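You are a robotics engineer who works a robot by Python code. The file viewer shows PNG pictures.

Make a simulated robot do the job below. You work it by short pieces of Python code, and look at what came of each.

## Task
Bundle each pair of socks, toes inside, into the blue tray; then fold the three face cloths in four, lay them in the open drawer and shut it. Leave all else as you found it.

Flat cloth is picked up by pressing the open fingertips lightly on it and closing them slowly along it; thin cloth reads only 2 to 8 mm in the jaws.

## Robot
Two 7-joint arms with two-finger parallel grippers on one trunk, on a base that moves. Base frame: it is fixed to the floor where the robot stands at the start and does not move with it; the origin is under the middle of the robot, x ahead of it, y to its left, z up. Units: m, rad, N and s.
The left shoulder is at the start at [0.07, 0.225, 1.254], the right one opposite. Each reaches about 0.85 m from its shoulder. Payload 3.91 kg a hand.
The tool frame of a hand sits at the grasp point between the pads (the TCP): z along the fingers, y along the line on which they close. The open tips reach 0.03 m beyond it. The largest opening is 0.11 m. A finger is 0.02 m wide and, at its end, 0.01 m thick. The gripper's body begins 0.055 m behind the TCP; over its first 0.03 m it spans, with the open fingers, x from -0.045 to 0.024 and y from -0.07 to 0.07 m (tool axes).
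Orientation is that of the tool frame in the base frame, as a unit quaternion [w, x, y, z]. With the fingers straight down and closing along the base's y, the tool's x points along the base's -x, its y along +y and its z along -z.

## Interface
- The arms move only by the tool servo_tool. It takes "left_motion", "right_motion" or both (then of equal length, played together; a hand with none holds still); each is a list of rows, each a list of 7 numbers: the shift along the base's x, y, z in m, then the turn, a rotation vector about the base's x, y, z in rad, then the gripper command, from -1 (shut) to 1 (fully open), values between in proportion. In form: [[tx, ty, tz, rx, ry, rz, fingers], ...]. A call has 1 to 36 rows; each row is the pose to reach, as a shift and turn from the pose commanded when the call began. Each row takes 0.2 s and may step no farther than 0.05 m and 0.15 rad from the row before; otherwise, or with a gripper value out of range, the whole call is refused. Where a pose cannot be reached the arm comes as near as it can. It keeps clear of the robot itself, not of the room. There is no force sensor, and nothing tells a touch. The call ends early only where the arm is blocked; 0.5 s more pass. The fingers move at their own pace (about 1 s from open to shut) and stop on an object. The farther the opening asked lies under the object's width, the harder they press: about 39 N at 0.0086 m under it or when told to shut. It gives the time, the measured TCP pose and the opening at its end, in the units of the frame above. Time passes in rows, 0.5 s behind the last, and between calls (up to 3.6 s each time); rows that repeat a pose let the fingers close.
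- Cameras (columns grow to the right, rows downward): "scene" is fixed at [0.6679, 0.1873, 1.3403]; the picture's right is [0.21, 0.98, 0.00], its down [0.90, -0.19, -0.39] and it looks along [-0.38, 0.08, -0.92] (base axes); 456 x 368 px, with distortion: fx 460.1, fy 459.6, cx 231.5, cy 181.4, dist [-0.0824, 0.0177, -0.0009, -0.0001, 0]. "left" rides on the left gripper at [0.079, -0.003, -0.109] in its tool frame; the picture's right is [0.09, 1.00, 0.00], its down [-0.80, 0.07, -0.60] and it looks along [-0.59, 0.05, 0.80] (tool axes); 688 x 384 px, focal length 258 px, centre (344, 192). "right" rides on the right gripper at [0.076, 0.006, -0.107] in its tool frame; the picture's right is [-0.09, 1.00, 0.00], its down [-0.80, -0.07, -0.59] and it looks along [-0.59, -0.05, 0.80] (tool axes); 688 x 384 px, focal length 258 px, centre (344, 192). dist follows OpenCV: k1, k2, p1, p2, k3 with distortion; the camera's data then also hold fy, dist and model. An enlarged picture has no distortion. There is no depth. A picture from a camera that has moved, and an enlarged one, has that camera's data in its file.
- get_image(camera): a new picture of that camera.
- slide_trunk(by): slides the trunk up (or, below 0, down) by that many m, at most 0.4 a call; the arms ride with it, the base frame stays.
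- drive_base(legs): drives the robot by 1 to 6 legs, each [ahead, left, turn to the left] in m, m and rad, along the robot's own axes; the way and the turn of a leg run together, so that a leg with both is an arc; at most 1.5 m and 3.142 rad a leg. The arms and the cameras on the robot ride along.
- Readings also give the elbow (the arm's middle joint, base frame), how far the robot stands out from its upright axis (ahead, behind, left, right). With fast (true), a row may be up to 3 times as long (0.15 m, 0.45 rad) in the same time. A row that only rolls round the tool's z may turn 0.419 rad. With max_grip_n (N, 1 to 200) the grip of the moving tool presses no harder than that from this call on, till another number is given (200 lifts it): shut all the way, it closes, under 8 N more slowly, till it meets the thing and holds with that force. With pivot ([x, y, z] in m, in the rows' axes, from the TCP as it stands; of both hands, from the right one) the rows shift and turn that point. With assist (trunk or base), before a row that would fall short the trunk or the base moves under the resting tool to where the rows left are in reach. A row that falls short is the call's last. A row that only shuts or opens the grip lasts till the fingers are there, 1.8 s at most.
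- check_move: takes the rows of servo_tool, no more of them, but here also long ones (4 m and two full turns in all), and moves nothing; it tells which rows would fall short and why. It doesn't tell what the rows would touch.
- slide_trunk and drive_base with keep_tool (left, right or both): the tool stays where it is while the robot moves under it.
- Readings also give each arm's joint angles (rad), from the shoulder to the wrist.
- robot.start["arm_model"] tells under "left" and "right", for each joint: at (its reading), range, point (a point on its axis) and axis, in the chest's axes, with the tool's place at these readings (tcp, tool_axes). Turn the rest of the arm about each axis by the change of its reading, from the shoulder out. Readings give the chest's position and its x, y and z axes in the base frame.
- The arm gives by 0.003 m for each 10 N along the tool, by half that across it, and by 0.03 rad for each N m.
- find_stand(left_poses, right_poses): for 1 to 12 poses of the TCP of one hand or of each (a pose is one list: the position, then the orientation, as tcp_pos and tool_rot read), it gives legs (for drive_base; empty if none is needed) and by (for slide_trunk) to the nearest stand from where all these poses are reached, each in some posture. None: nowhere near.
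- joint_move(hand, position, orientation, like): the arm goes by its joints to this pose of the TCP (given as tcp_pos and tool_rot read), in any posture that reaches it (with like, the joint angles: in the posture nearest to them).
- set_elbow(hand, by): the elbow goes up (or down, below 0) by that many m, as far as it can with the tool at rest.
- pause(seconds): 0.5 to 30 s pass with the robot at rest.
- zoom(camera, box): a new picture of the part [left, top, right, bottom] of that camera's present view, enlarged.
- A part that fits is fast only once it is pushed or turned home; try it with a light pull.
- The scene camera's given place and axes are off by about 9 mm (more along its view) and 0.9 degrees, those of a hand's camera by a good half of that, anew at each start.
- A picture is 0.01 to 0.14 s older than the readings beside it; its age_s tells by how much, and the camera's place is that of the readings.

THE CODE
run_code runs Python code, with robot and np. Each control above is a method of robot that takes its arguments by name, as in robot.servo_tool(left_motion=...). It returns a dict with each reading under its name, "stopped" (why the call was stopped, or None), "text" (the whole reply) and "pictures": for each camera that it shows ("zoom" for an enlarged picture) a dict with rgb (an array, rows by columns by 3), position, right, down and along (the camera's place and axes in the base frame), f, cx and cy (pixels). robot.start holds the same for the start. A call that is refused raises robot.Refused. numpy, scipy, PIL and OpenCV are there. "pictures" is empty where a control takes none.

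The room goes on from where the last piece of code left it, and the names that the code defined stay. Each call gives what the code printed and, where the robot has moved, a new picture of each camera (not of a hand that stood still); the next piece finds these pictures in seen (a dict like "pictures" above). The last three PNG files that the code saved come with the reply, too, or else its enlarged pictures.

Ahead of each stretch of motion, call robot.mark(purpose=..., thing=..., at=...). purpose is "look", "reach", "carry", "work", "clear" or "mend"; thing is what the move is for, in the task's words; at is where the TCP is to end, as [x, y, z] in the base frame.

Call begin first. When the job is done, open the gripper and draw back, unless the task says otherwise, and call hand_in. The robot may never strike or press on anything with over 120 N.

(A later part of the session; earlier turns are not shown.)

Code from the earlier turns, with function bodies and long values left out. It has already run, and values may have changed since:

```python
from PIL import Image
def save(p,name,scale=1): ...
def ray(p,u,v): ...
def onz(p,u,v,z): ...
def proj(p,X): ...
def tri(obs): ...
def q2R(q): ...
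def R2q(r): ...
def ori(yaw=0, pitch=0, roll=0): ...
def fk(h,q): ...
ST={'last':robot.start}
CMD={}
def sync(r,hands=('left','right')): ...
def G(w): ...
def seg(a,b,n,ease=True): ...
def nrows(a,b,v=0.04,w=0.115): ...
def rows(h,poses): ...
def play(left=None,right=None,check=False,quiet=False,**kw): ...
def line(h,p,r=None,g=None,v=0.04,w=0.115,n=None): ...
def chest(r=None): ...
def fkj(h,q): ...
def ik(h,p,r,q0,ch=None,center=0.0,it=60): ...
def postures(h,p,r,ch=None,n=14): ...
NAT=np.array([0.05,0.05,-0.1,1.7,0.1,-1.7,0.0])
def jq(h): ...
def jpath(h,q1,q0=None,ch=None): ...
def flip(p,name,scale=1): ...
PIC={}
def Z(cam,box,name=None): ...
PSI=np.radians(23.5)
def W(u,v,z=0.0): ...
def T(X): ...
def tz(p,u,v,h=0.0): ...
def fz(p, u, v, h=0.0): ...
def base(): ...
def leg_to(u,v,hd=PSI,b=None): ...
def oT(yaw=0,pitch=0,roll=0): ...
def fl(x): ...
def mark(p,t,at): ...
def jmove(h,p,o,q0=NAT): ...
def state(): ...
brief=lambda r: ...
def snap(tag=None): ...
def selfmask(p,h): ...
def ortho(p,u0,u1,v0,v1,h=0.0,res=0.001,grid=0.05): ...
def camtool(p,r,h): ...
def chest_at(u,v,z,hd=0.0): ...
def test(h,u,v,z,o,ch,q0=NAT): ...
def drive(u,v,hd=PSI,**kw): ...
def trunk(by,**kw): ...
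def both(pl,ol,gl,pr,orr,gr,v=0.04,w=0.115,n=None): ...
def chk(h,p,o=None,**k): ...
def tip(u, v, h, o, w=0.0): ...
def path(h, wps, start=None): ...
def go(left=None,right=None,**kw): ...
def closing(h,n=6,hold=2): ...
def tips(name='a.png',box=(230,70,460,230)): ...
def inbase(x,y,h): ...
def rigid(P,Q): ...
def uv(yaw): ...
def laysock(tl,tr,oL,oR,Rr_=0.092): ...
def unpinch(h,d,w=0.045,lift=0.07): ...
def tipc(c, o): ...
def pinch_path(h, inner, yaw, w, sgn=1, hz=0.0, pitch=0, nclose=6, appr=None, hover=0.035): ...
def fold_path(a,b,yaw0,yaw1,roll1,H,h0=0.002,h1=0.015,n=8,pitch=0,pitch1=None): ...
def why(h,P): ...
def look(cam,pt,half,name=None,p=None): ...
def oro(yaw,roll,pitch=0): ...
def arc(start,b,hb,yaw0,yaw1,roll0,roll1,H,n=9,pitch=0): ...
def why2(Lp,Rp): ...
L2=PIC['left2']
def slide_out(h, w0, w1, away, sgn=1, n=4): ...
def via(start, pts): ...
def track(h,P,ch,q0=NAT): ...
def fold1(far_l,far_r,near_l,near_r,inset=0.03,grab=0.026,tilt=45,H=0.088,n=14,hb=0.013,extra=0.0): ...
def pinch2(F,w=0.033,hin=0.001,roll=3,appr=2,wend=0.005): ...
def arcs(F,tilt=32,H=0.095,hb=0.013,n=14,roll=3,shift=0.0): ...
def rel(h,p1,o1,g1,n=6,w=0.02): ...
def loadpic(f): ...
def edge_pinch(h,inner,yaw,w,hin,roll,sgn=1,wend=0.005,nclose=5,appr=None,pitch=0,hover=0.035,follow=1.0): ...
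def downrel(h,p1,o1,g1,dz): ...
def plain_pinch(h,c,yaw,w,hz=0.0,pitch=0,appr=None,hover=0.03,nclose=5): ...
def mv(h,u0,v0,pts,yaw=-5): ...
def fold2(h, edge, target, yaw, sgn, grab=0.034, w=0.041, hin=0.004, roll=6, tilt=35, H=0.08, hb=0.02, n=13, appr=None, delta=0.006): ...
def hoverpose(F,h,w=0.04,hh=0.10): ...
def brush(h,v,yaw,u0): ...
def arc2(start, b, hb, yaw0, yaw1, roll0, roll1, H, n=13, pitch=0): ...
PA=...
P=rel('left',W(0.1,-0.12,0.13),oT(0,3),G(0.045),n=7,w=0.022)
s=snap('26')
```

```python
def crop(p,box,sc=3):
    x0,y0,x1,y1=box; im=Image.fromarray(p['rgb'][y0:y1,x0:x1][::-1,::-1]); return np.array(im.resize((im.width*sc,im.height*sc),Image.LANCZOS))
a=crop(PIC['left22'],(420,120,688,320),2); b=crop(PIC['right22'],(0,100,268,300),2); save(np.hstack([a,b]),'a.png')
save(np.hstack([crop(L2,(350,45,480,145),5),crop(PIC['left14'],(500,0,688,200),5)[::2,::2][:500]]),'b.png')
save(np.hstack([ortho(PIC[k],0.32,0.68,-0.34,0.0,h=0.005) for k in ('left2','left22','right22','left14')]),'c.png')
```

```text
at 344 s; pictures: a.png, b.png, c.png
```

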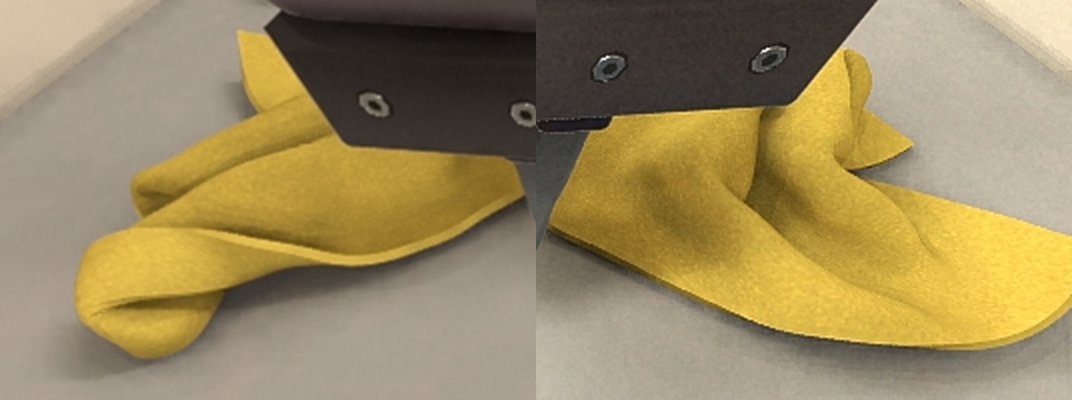

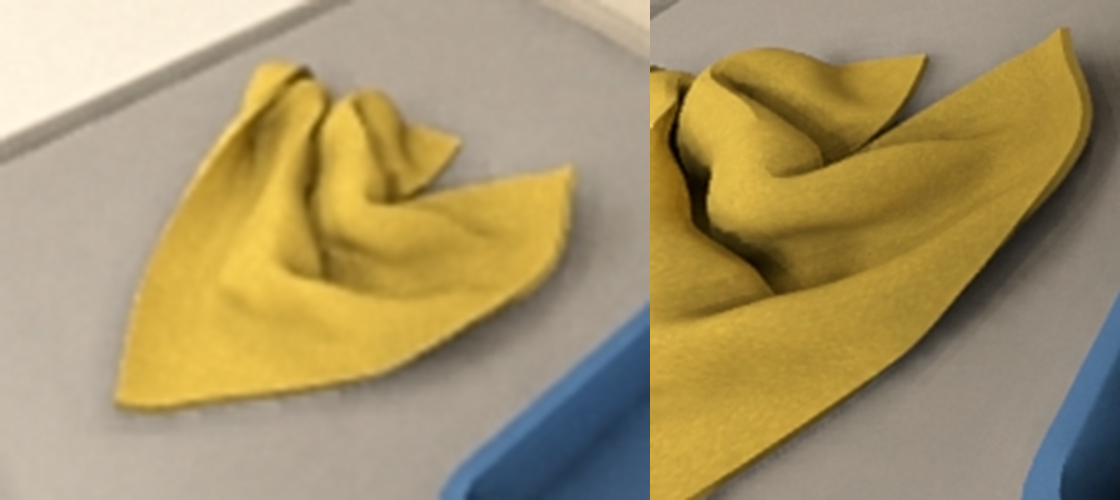

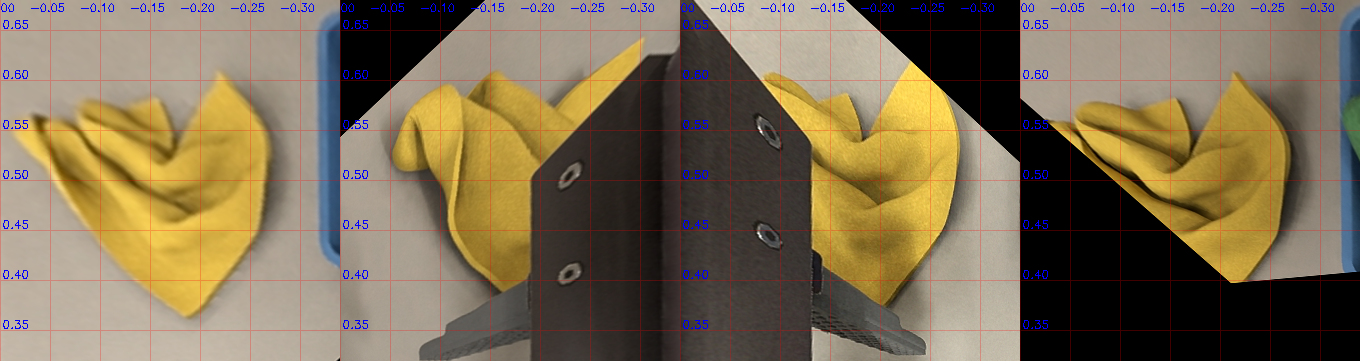

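```python
mark('reach','yellow face cloth',W(0.385,-0.205,0.25))
drive(-0.075,-0.40,PSI+np.radians(23)); state()
for hh in (0.25,0.22):
  for yl,yr in [(-40,35),(-30,30)]:
    PL=path('left',[(W(0.375,-0.2,hh),oT(yl,0),G(0.042),12)]); PR=path('right',[(W(0.56,-0.25,hh),oT(yr,15),G(0.042),12)]); why2(PL,PR)
```

```text
t 346.2 chest z 1.4269 base [-0.0756 -0.3978] 22.62
  left T [ 0.1747 -0.085   0.131 ] err [0. 0. 0.] w 0.0452 q [ 0.14  0.65 -0.62  1.75 -1.34 -0.98  1.98]
  right T [ 0.3678 -0.4376  0.1504] err [0. 0. 0.] w 0.0405 q [-0.14 -0.17  0.01  1.77  0.87 -1.57 -1.25]
12 every row is in reach
12 every row is in reach
12 every row is in reach
12 every row is in reach
at 346 s; pictures: scene, right, left
```

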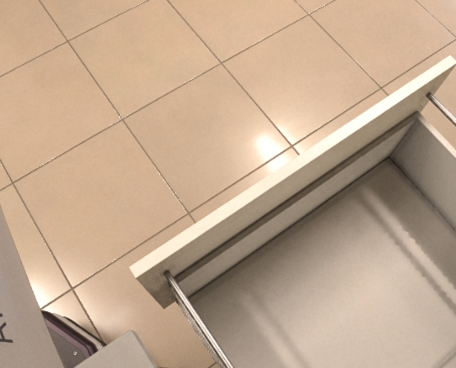

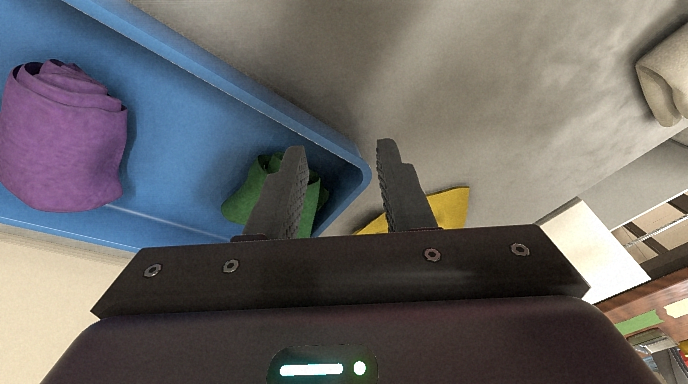

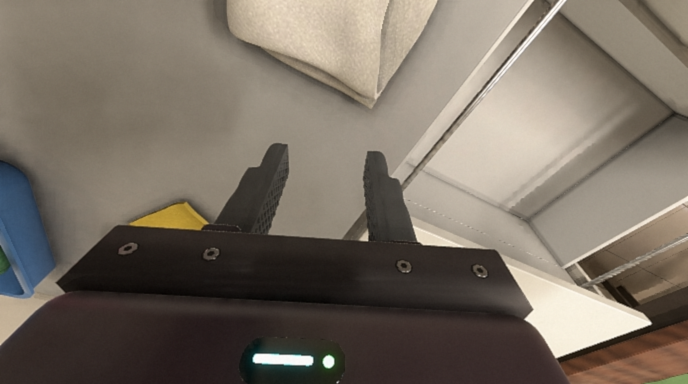

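```python
PIC['left27']=seen['left'];PIC['right27']=seen['right']
PL=path('left',[(W(0.365,-0.195,0.25),oT(-40,0),G(0.042),9)]); PR=path('right',[(W(0.545,-0.255,0.25),oT(35,15),G(0.042),9)])
go(PL,PR); snap('28'); trunk(-0.135); state(); s=snap('29')
save(np.hstack([ortho(PIC[k],0.32,0.68,-0.34,0.0,h=0.005) for k in ('left28','right28','left29','right29')]),'c.png'); tips('a.png',(170,0,560,230))
```

```text
Traceback (most recent call last):
  File "code116", line 3, in <module>
    go(PL,PR); snap('28'); trunk(-0.135); state(); s=snap('29')
    ~~^^^^^^^
  File "code26", line 19, in go
    return play(left,right,**kw)
  File "code4", line 52, in play
    r=robot.servo_tool(**a,**kw); ST['last']=r
Refused: row 5 steps farther than a row can; nothing moved
at 346 s; pictures: scene
```

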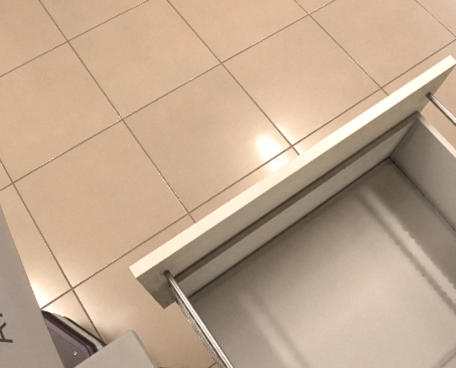

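```python
PL=path('left',[(W(0.365,-0.195,0.25),oT(-40,0),G(0.042),11)]); PR=path('right',[(W(0.545,-0.255,0.25),oT(35,15),G(0.042),11)])
go(PL,PR); snap('28'); trunk(-0.135); state(); s=snap('29')
save(np.hstack([ortho(PIC[k],0.32,0.68,-0.34,0.0,h=0.005) for k in ('left28','right28','left29','right29')]),'c.png'); tips('a.png',(170,0,560,230))
```

```text
t 350.4 chest z 1.4271 base [-0.0757 -0.3979] 22.62
  left T [ 0.3651 -0.1953  0.2497] err [ 0.0001 -0.0003 -0.0003] w 0.0422 q [ 1.33  0.21 -1.67  1.32 -1.36 -0.19  1.58]
  right T [ 0.5451 -0.2553  0.2503] err [ 0.0001 -0.0003  0.0003] w 0.0414 q [ 0.51 -0.18 -0.21  1.21  0.65 -1.46 -0.61]
t 352.6 chest z 1.2917 base [-0.0757 -0.3979] 22.62
  left T [ 0.3646 -0.1953  0.1159] err [0. 0. 0.] w 0.0422 q [ 1.34  0.21 -1.67  1.33 -1.36 -0.18  1.59]
  right T [ 0.5439 -0.2559  0.1163] err [0. 0. 0.] w 0.0414 q [ 0.51 -0.18 -0.21  1.21  0.65 -1.46 -0.6 ]
at 353 s; pictures: scene, right, left, c.png, a.png
```

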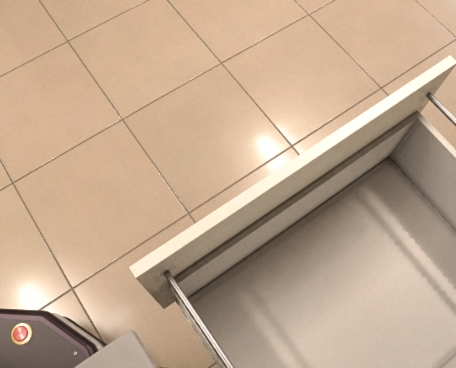

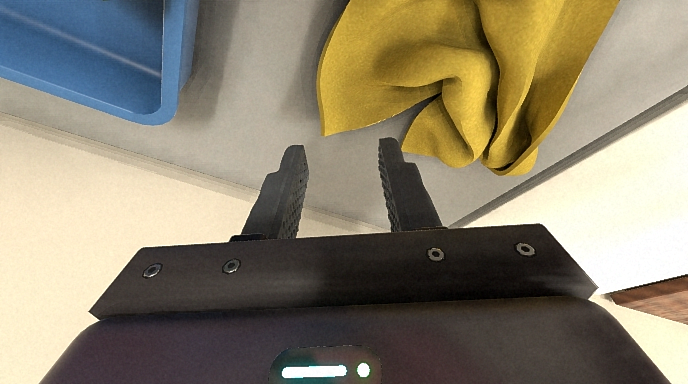

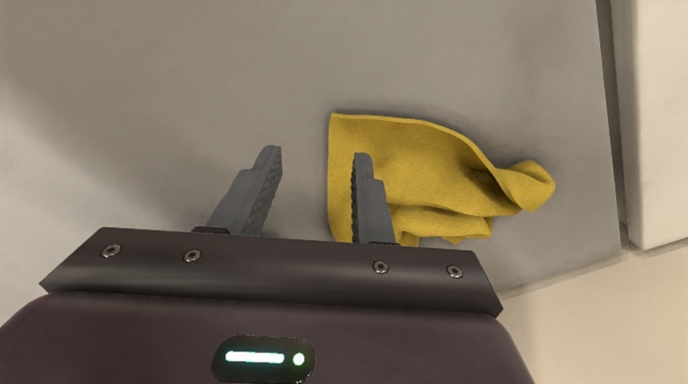

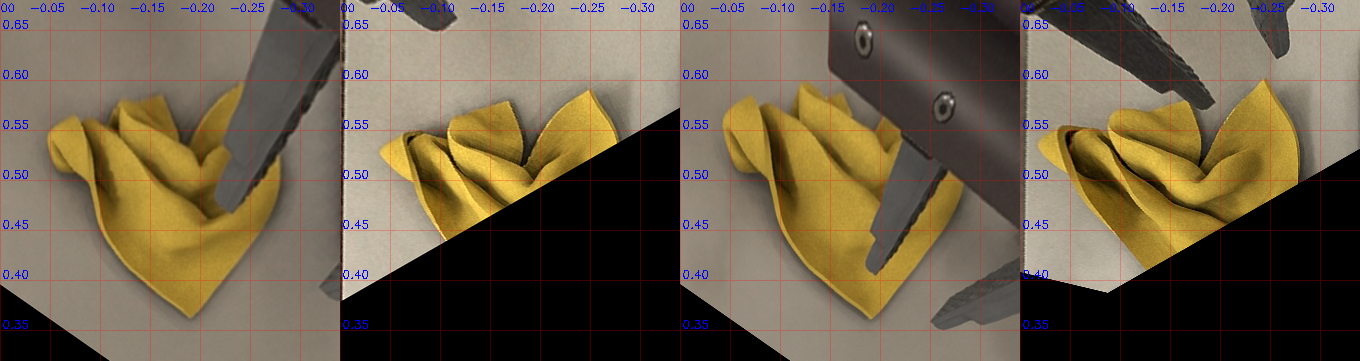

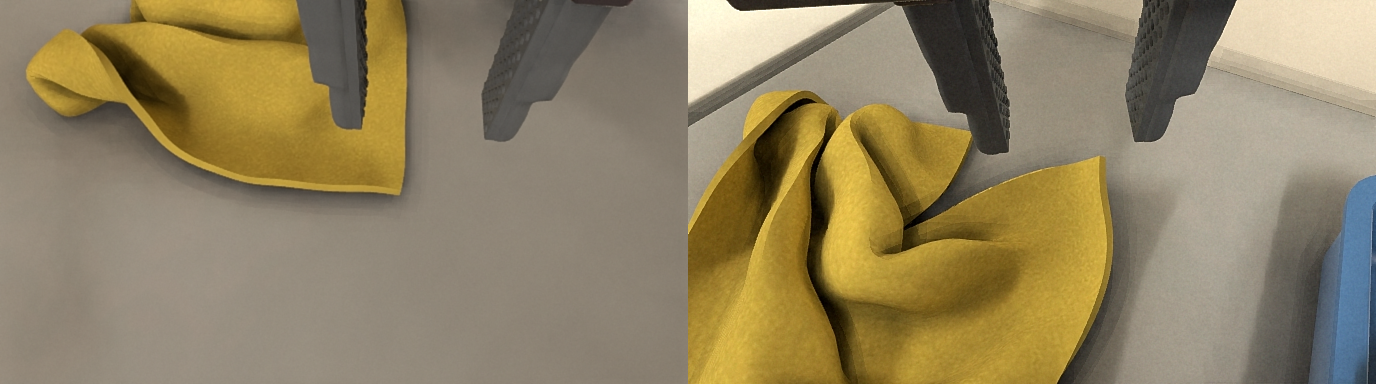

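```python
def viaortho(k,u,v,h=0.005): p=PIC[k]; x=proj(p,W(u,v,h)); return (p,x[0],x[1])
X,res=tri([viaortho('right28',0.591,-0.249),viaortho('right29',0.601,-0.245),viaortho('left14',0.607,-0.215),viaortho('left2',0.607,-0.22)]); print(T(X),res)
hB=T(X)[2]
save(np.hstack([ortho(PIC['right29'],0.45,0.63,-0.32,-0.16,h=hB,res=0.0004,grid=0.02),ortho(PIC['left14'],0.45,0.63,-0.32,-0.16,h=hB,res=0.0004,grid=0.02),ortho(PIC['left29'],0.33,0.51,-0.28,-0.12,h=0.004,res=0.0004,grid=0.02)]),'a.png')
```

```text
[ 0.5725 -0.256   0.0441] [0.002525754113708345, 0.0017664612613609721, 0.0011729944990516814, 0.0020681889381335057]
at 353 s; pictures: a.png
```

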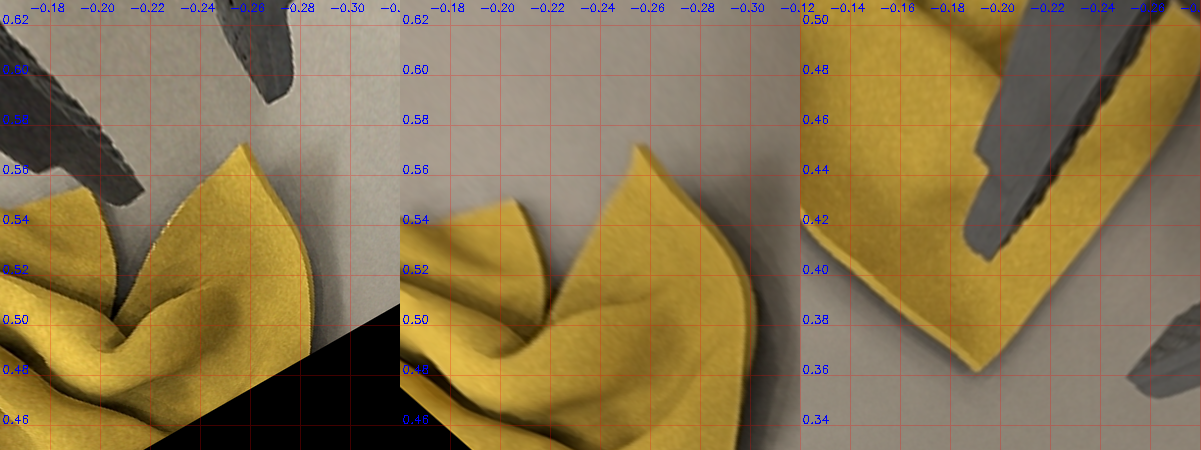

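```python
PL=edge_pinch('left',(0.404,-0.181),-38,0.042,0.0018,3,sgn=1,appr=2,follow=0.0,hover=0.05)
PR=edge_pinch('right',(0.532,-0.250),35,0.052,0.0045,3,sgn=1,appr=2,follow=0.0,pitch=15,hover=0.06)
why2(PL,PR)
mark('reach','yellow face cloth',PL[-1][0]); go(PL,PR); tips('a.png',(200,40,490,220))
```

```text
13 every row is in reach
t 371.4 chest z 1.2923 base [-0.0757 -0.3979] 22.62
  left T [ 0.392  -0.198   0.0326] err [0.0018 0.0007 0.0019] w 0.0044 q [ 1.25  0.04 -1.84  1.01 -1.16 -0.19  1.5 ]
  right T [ 0.5417 -0.2758  0.034 ] err [0.0003 0.0012 0.0019] w 0.0044 q [ 0.42 -0.17 -0.03  1.11  0.2  -1.28 -0.32]
at 371 s; pictures: scene, right, left, a.png
```

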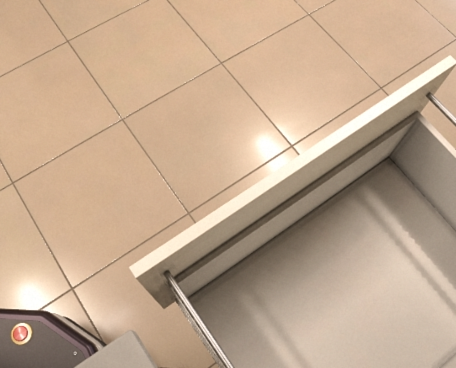

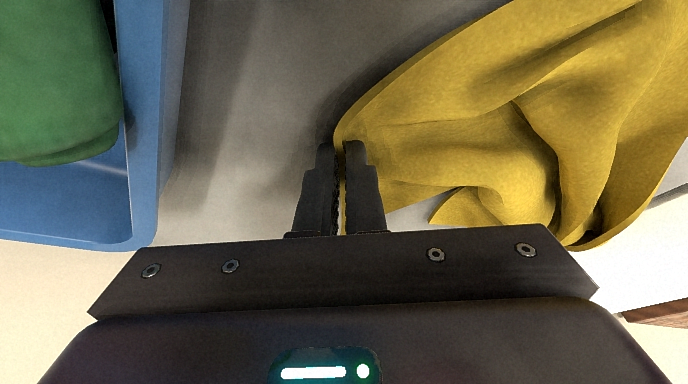

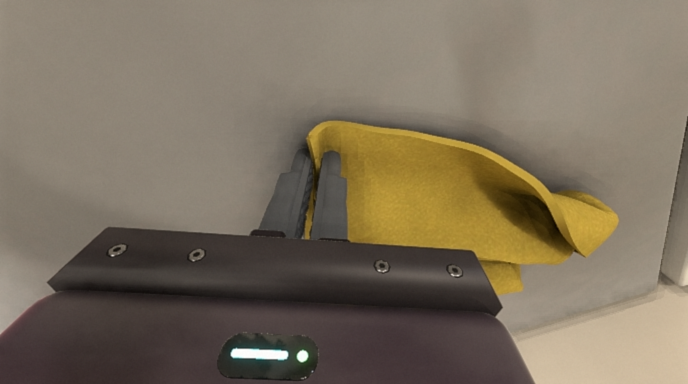

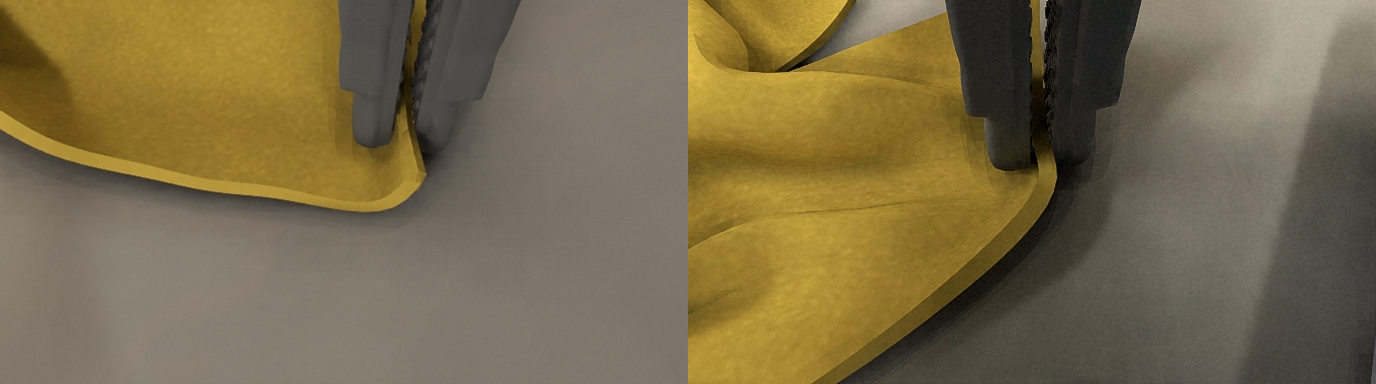

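```python
mark('work','yellow face cloth',W(0.27,-0.11,0.33))
trunk(0.145)
bb=T(np.r_[base()[:2],0])[:2]; phi=np.degrees(base()[2]-PSI); e1=uv(phi-90); e2=uv(phi)
def RB(x,y): return bb+e1*x+e2*y
yw=phi-90
for rl in (15,25,5):
    o=oro(yw,rl)
    PL=path('left',[(tipc((*RB(0.44,0.14),0.30),o),o,None,17)]); PR=path('right',[(tipc((*RB(0.44,-0.055),0.30),o),o,None,17)])
    print(rl,[round(np.linalg.norm(a[0]+a[1].apply([0,0,.03])-b[0]-b[1].apply([0,0,.03])),3) for a,b in zip(PL,PR)]); why2(PL,PR)
```

```text
15 [np.float64(0.171), np.float64(0.171), np.float64(0.17), np.float64(0.169), np.float64(0.169), np.float64(0.169), np.float64(0.17), np.float64(0.171), np.float64(0.173), np.float64(0.175), np.float64(0.178), np.float64(0.181), np.float64(0.184), np.float64(0.187), np.float64(0.19), np.float64(0.193), np.float64(0.195)]
17 every row is in reach
25 [np.float64(0.171), np.float64(0.17), np.float64(0.169), np.float64(0.169), np.float64(0.168), np.float64(0.168), np.float64(0.169), np.float64(0.17), np.float64(0.172), np.float64(0.174), np.float64(0.177), np.float64(0.18), np.float64(0.183), np.float64(0.187), np.float64(0.19), np.float64(0.193), np.float64(0.195)]
17 every row is in reach
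5 [np.float64(0.172), np.float64(0.171), np.float64(0.17), np.float64(0.17), np.float64(0.17), np.float64(0.17), np.float64(0.171), np.float64(0.172), np.float64(0.174), np.float64(0.176), np.float64(0.179), np.float64(0.181), np.float64(0.184), np.float64(0.188), np.float64(0.19), np.float64(0.193), np.float64(0.195)]
17 every row is in reach
at 374 s; pictures: scene, right, left
```

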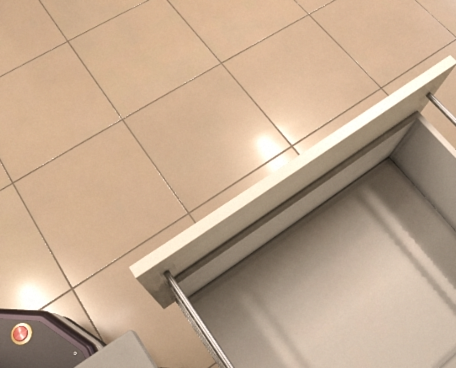

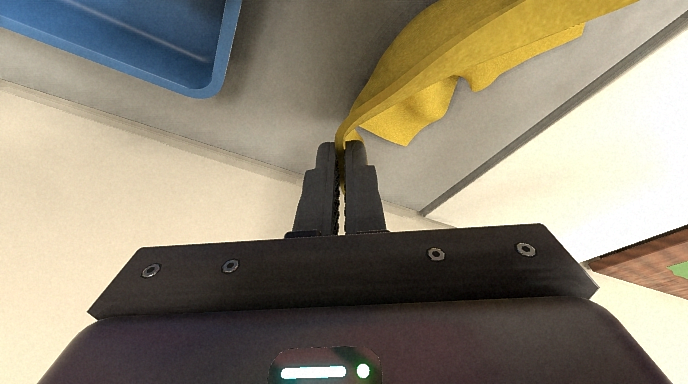

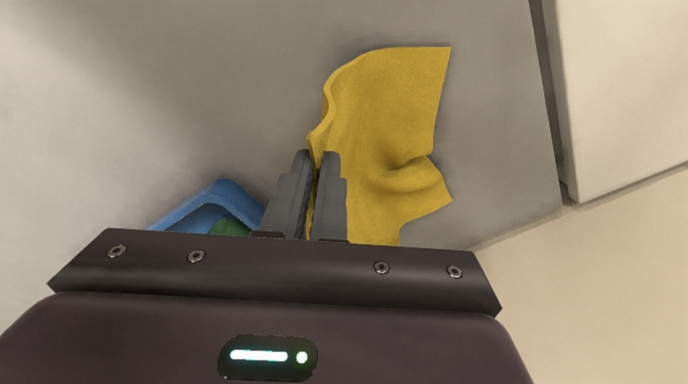

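```python
o=oro(yw,10)
PL=path('left',[(tipc((*RB(0.43,0.14),0.29),o),o,None,17)]); PR=path('right',[(tipc((*RB(0.43,-0.06),0.29),o),o,None,17)])
go(PL,PR); s=snap('30'); tips('a.png',(190,0,500,230))
```

```text
t 378.8 chest z 1.4367 base [-0.0757 -0.3979] 22.62
  left T [ 0.2626 -0.1074  0.3211] err [ 0.     -0.0021  0.0016] w 0.0044 q [ 1.62  0.7  -1.89  2.04 -1.24 -0.26  1.3 ]
  right T [ 0.3371 -0.2873  0.3211] err [-0.0024  0.0027  0.0016] w 0.0032 q [ 0.13  0.14 -0.63  2.02  0.28 -1.92  1.94]
at 380 s; pictures: scene, right, left, a.png
```

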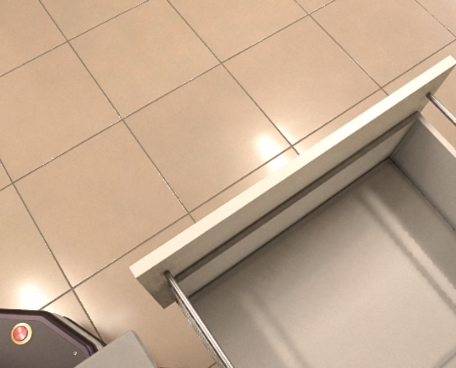

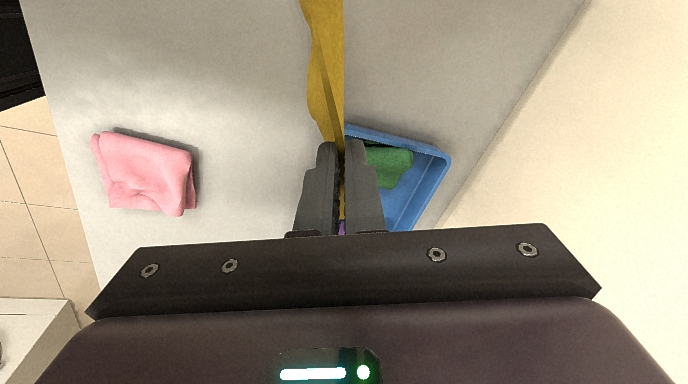

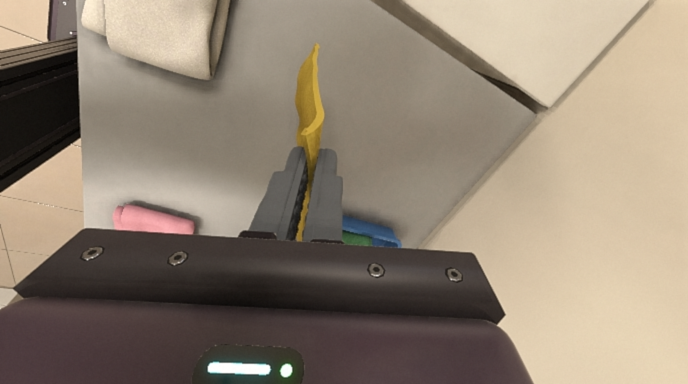

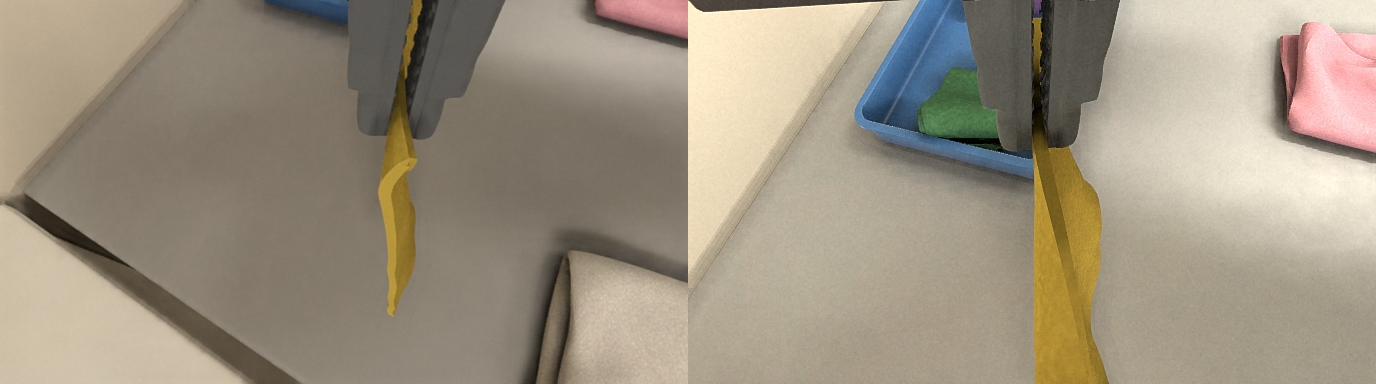

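```python
def two(pts,yl=0.136,yr=-0.054):
    return [via(CMD[h],[(*RB(x,y),hh,yw,rl,0,n) for x,hh,rl,n in pts]) for h,y in (('left',yl),('right',yr))]
PL,PR=two([(0.418,0.25,10,2),(0.44,0.218,8,2),(0.548,0.118,0,6)])
mark('work','yellow face cloth',PL[-1][0]); go(PL,PR); s=snap('31'); tips('a.png',(100,0,500,230))
save(np.hstack([ortho(s['left'],0.18,0.55,-0.38,0.02,h=0.004),ortho(s['right'],0.18,0.55,-0.38,0.02,h=0.004)]),'b.png',1.6)
```

```text
t 383.0 chest z 1.4369 base [-0.0757 -0.3979] 22.62
  left T [ 0.3771 -0.0618  0.1483] err [-0.0007 -0.0002  0.0003] w 0.0042 q [ 1.29  0.26 -2.    0.98 -1.    0.03  0.79]
  right T [ 0.4514 -0.2363  0.1483] err [0.0005 0.0007 0.0003] w 0.0032 q [ 0.41 -0.16 -0.32  1.04  0.11 -1.48  1.81]
at 383 s; pictures: scene, right, left, a.png, b.png
```

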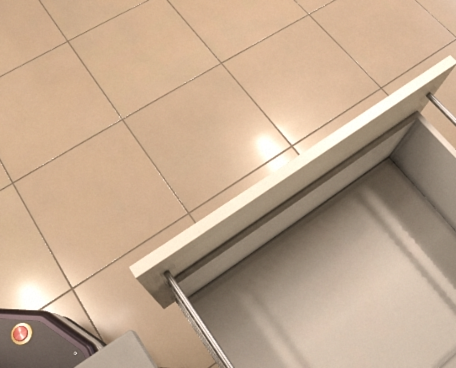

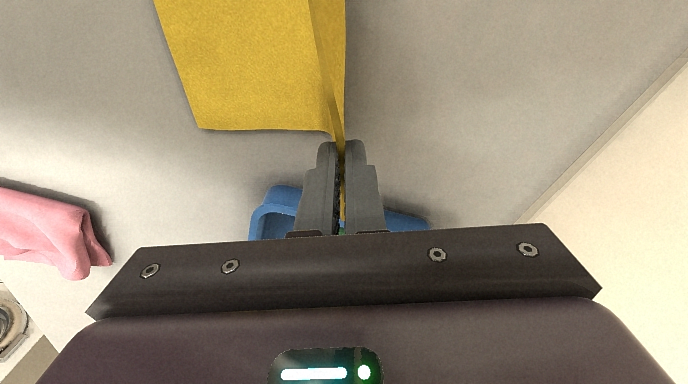

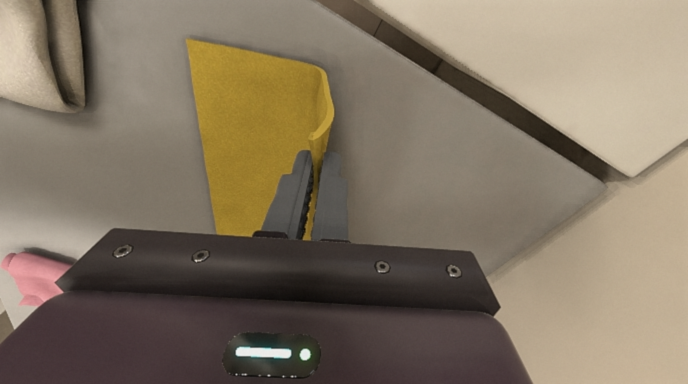

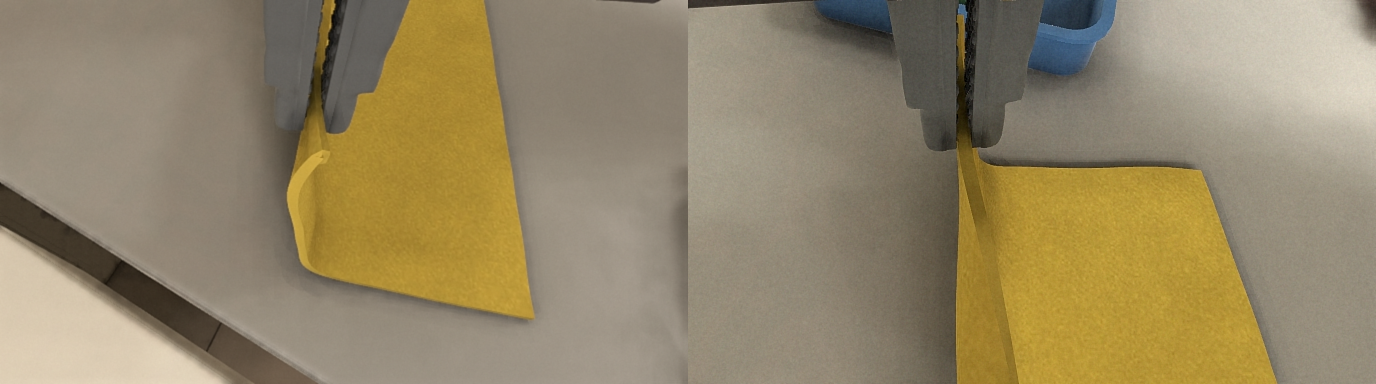

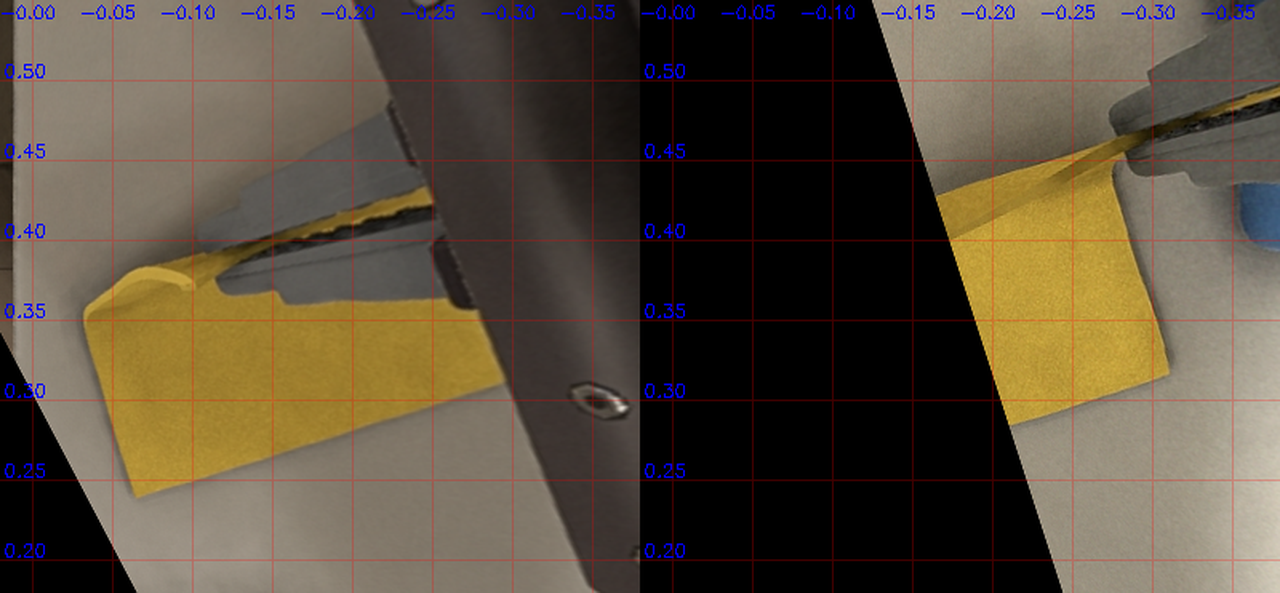

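```python
a=np.array([0.955,0.297]); l_=np.array([-0.297,0.955]); yw2=17.3-90
tL=np.array([0.239,-0.064])-l_*0.039+a*0.026; tR=np.array([0.316,-0.311])+l_*0.032+a*0.012
def downarc(h,t,hb,yaw0,yaw1,r0,r1,n=8,k=0.8):
    c=T(CMD[h][0]+CMD[h][1].apply([0,0,0.03]));P=[]
    for i in range(1,n+1):
        s=i/n;th=s*np.pi/2;x=k*np.sin(th)+(1-k)*s;z=k*np.cos(th)+(1-k)*(1-s);o=oro(yaw0+(yaw1-yaw0)*s,r0+(r1-r0)*min(1,s/0.7))
        P.append([tipc((*(c[:2]+(t-c[:2])*x),hb+(c[2]-hb)*z),o),o,-1.0])
    return P
PL=downarc('left',tL,0.014,yw,yw2,0,35);PR=downarc('right',tR,0.014,yw,yw2,0,35)
mark('work','yellow face cloth',PL[-1][0]); go(PL,PR); tips('a.png',(150,0,500,230))
PL=rel('left',W(*(tL+a*0.03),0.13),oro(yw2,0),G(0.04),n=6); PR=rel('right',W(*(tR+a*0.04),0.13),oro(yw2,0),G(0.04),n=6)
mark('clear','yellow face cloth',PL[-1][0]); go(PL,PR); s=snap('32'); tips('c.png',(170,0,520,230))
save(np.hstack([ortho(s['left'],0.18,0.5,-0.38,0.02,h=0.008),ortho(s['right'],0.18,0.5,-0.38,0.02,h=0.008)]),'b.png',1.6)
```

```text
t 385.7 chest z 1.4362 base [-0.0757 -0.3979] 22.62
  left T [ 0.2573 -0.0981  0.0396] err [-0.0017  0.0005  0.001 ] w 0.0044 q [ 0.93  0.54 -2.23  1.44  0.11 -0.77  0.4 ]
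  right T [ 0.3011 -0.2818  0.0393] err [-0.0004  0.0002  0.0007] w 0.0032 q [-0.03  0.16 -1.    1.28  0.67 -0.72  2.12]
t 389.0 chest z 1.4363 base [-0.0757 -0.3979] 22.62
  left T [ 0.3027 -0.084   0.1312] err [-0.0013  0.0006  0.0012] w 0.0397 q [ 1.07  0.49 -1.68  1.29 -1.1  -0.33  0.65]
  right T [ 0.3553 -0.2645  0.1306] err [-0.0009  0.0005  0.0006] w 0.0405 q [ 0.11 -0.08 -0.48  1.38  0.27 -1.52  1.87]
at 389 s; pictures: scene, right, left, a.png, c.png, b.png
```

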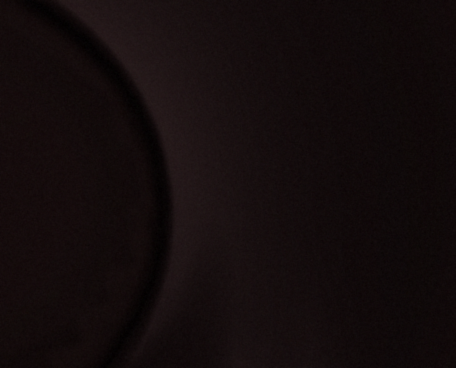

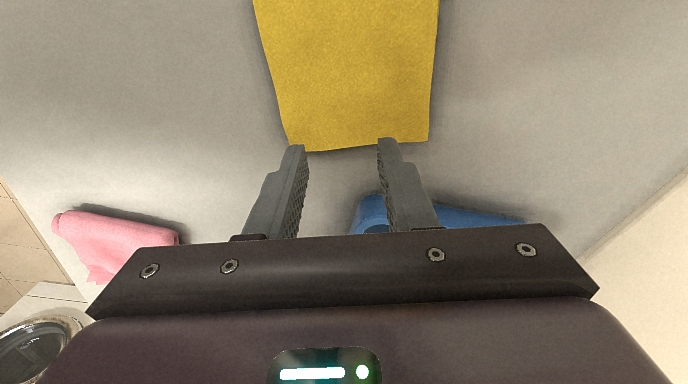

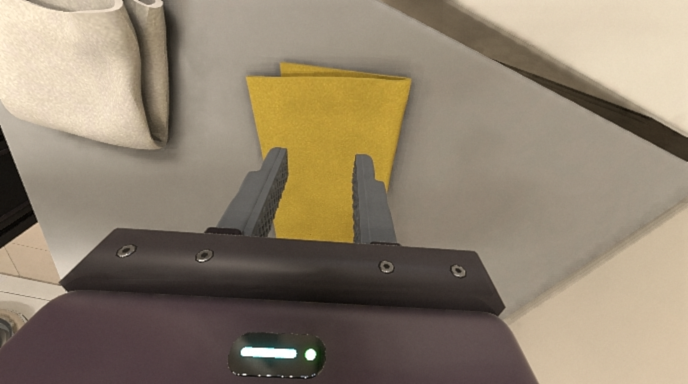

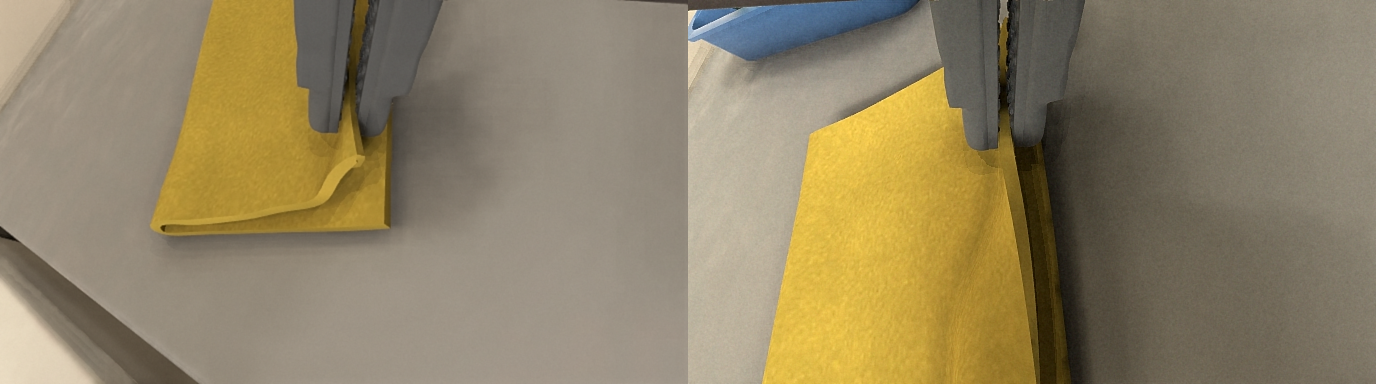

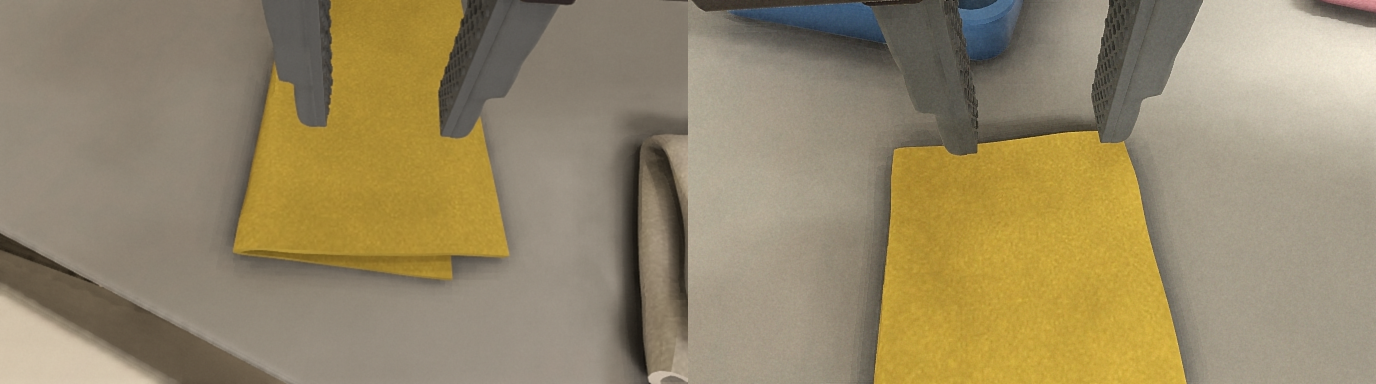

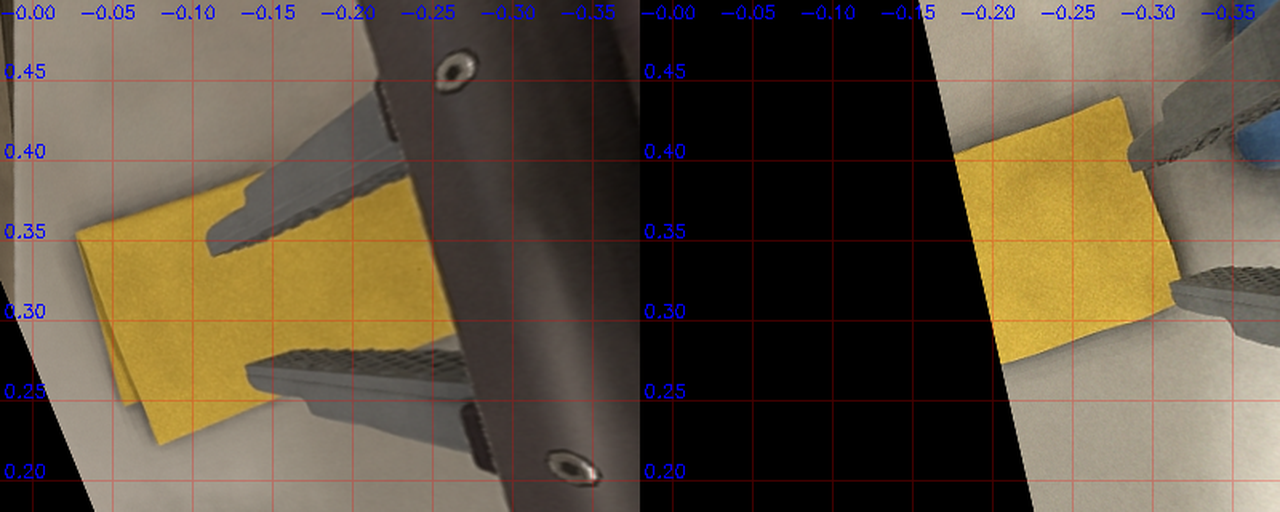

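```python
print('elbow',T(ST['last']['left_elbow']),'camera',T([0.6679,0.1873,1.3403]))
yE=17.0; dE=uv(yE)
edge=np.array([0.377,-0.298])
P1=edge_pinch('left',edge+dE*0.036,yE,0.043,0.0045,6,sgn=1,appr=15,follow=0.0)
PR=path('right',[(W(0.25,-0.5,0.15),oro(25,0,5),G(0.045),15)])
why2(P1,PR)
for q0 in (NAT,): 
    o=oro(yE,6); p=P1[14][0]+[0,0,0.03]; q,e,m,el=ik('left',p,o,q0,center=0.3); print(q.round(2),e,m,T(el),jpath('left',q)[:2])
```

```text
elbow [0.0747 0.0439 0.523 ] camera [0.1123 0.0704 0.5603]
26 left hand would fall short: row 14, 15, 16, 17, 18, 19, 20, 21, 22, 23, 24, 25, 26 (row 14: the arm would meet the robot's body; short by 0.007 m and 0.052 rad; the last pose is in reach with the trunk moved by -0.4 m; with assist the robot looks for a place from which the rows are in reach)
[ 0.43 -0.24 -0.73  0.83 -0.2  -1.36  0.84] 0.0 0.16486686328622552 [ 0.0607 -0.186   0.4007] (np.float64(0.10346847245223278), np.float64(0.0))
at 389 s; pictures: scene
```

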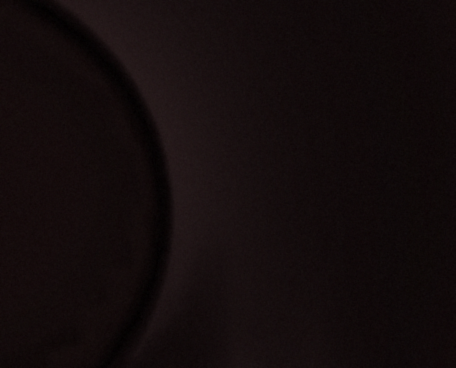

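```python
mark('reach','yellow face cloth',W(0.37,-0.28,0.1))
trunk(-0.08,keep_tool='both'); print(T(ST['last']['left_elbow']))
drive(-0.085,-0.40,PSI+np.radians(4)); state(); print(T(ST['last']['left_elbow']))
P1=edge_pinch('left',edge+dE*0.036,yE,0.043,0.0045,6,sgn=1,appr=17,follow=0.0)
PR=path('right',[(W(0.2,-0.53,0.15),oro(5,0,5),G(0.045),15)])
why2(P1,PR)
```

```text
[0.0703 0.0665 0.48  ]
t 392.5 chest z 1.3571 base [-0.0861 -0.3991] 4.0
  left T [ 0.3743 -0.2239  0.1304] err [0. 0. 0.] w 0.0397 q [ 1.19  0.57 -1.63  1.5  -1.27 -0.3   0.79]
  right T [ 0.3662 -0.412   0.131 ] err [0. 0. 0.] w 0.0405 q [ 0.14 -0.03 -0.52  1.61  0.26 -1.74  1.93]
[ 0.2028 -0.0075  0.479 ]
28 every row is in reach
at 392 s; pictures: scene, right, left
```

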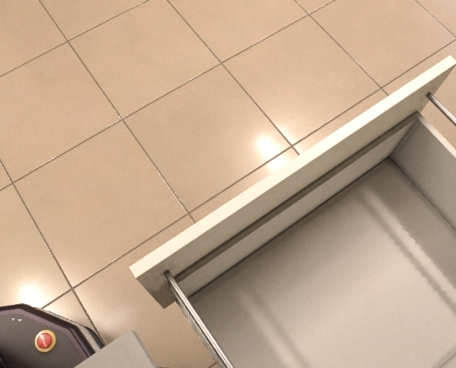

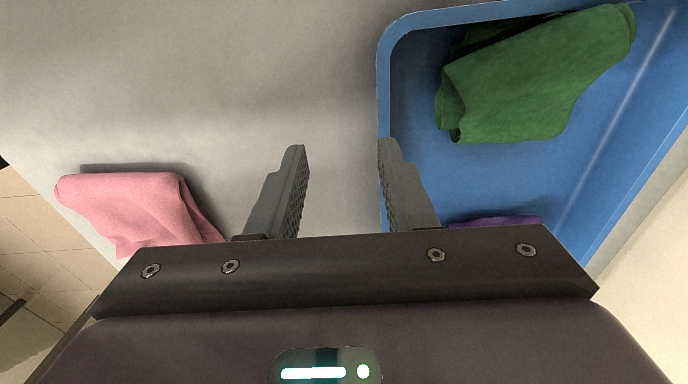

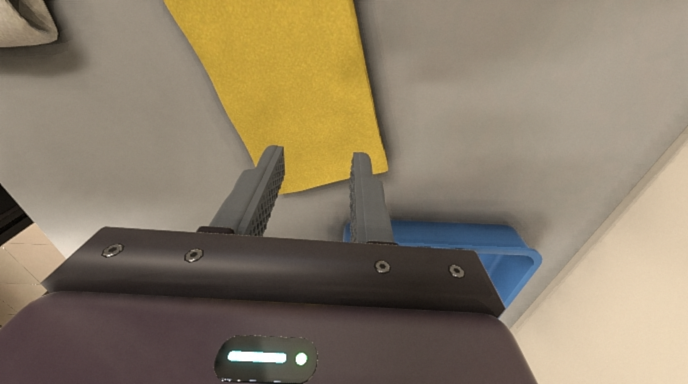

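```python
PIC['right33']=seen['right']; Z('right',(425,0,645,150),'g.png'); Z('right',(440,0,580,80),'h.png')
save(ortho(seen['left'],0.25,0.5,-0.38,-0.1,h=0.006,res=0.0005),'b.png')
```

```text
at 392 s; pictures: g.png, h.png, b.png
```

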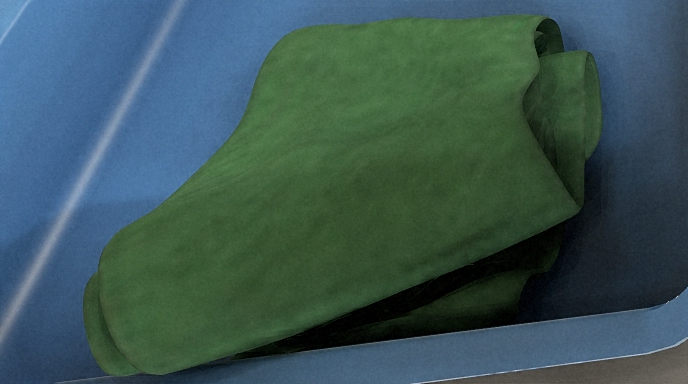

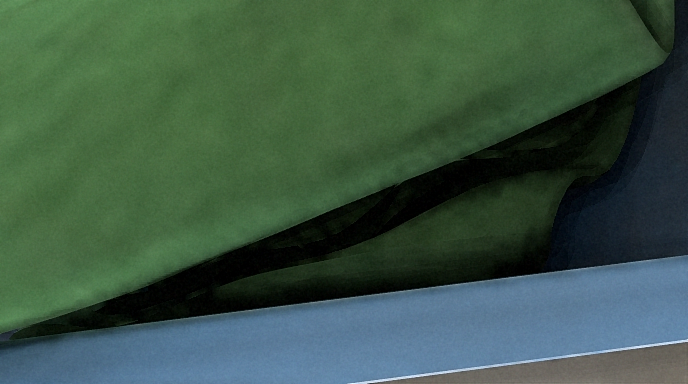

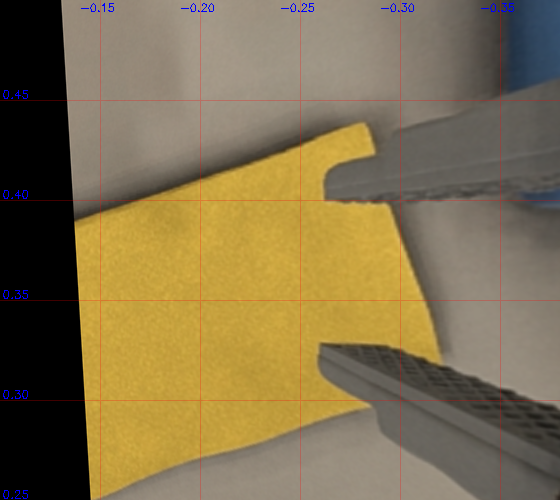

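```python
yE=19.0; dE=uv(yE); edge=np.array([0.372,-0.304])
P1=edge_pinch('left',edge+dE*0.039,yE,0.046,0.0045,6,sgn=1,appr=16,follow=0.0)
PR=path('right',[(W(0.2,-0.53,0.15),oro(5,0,5),G(0.045),15)])
mark('reach','yellow face cloth',P1[-1][0]); go(P1,PR); Z('left',(200,40,490,220),'a.png'); s=snap('34'); flip(s['right'],'c.png')
save(ortho(s['left'],0.18,0.5,-0.38,0.02,h=0.008,res=0.0005),'b.png')
```

```text
t 399.5 chest z 1.3581 base [-0.0861 -0.3992] 4.0
  left T [ 0.3682 -0.2937  0.0358] err [ 0.0005 -0.002   0.0039] w 0.0063 q [ 0.92  0.22 -1.46  1.02 -1.26 -0.56  2.55]
  right T [ 0.2001 -0.5307  0.1498] err [ 0.0001 -0.0007 -0.0002] w 0.0445 q [-0.59  0.14 -0.19  2.29 -0.41 -1.6   0.62]
at 400 s; pictures: scene, right, left, a.png, c.png, b.png
```

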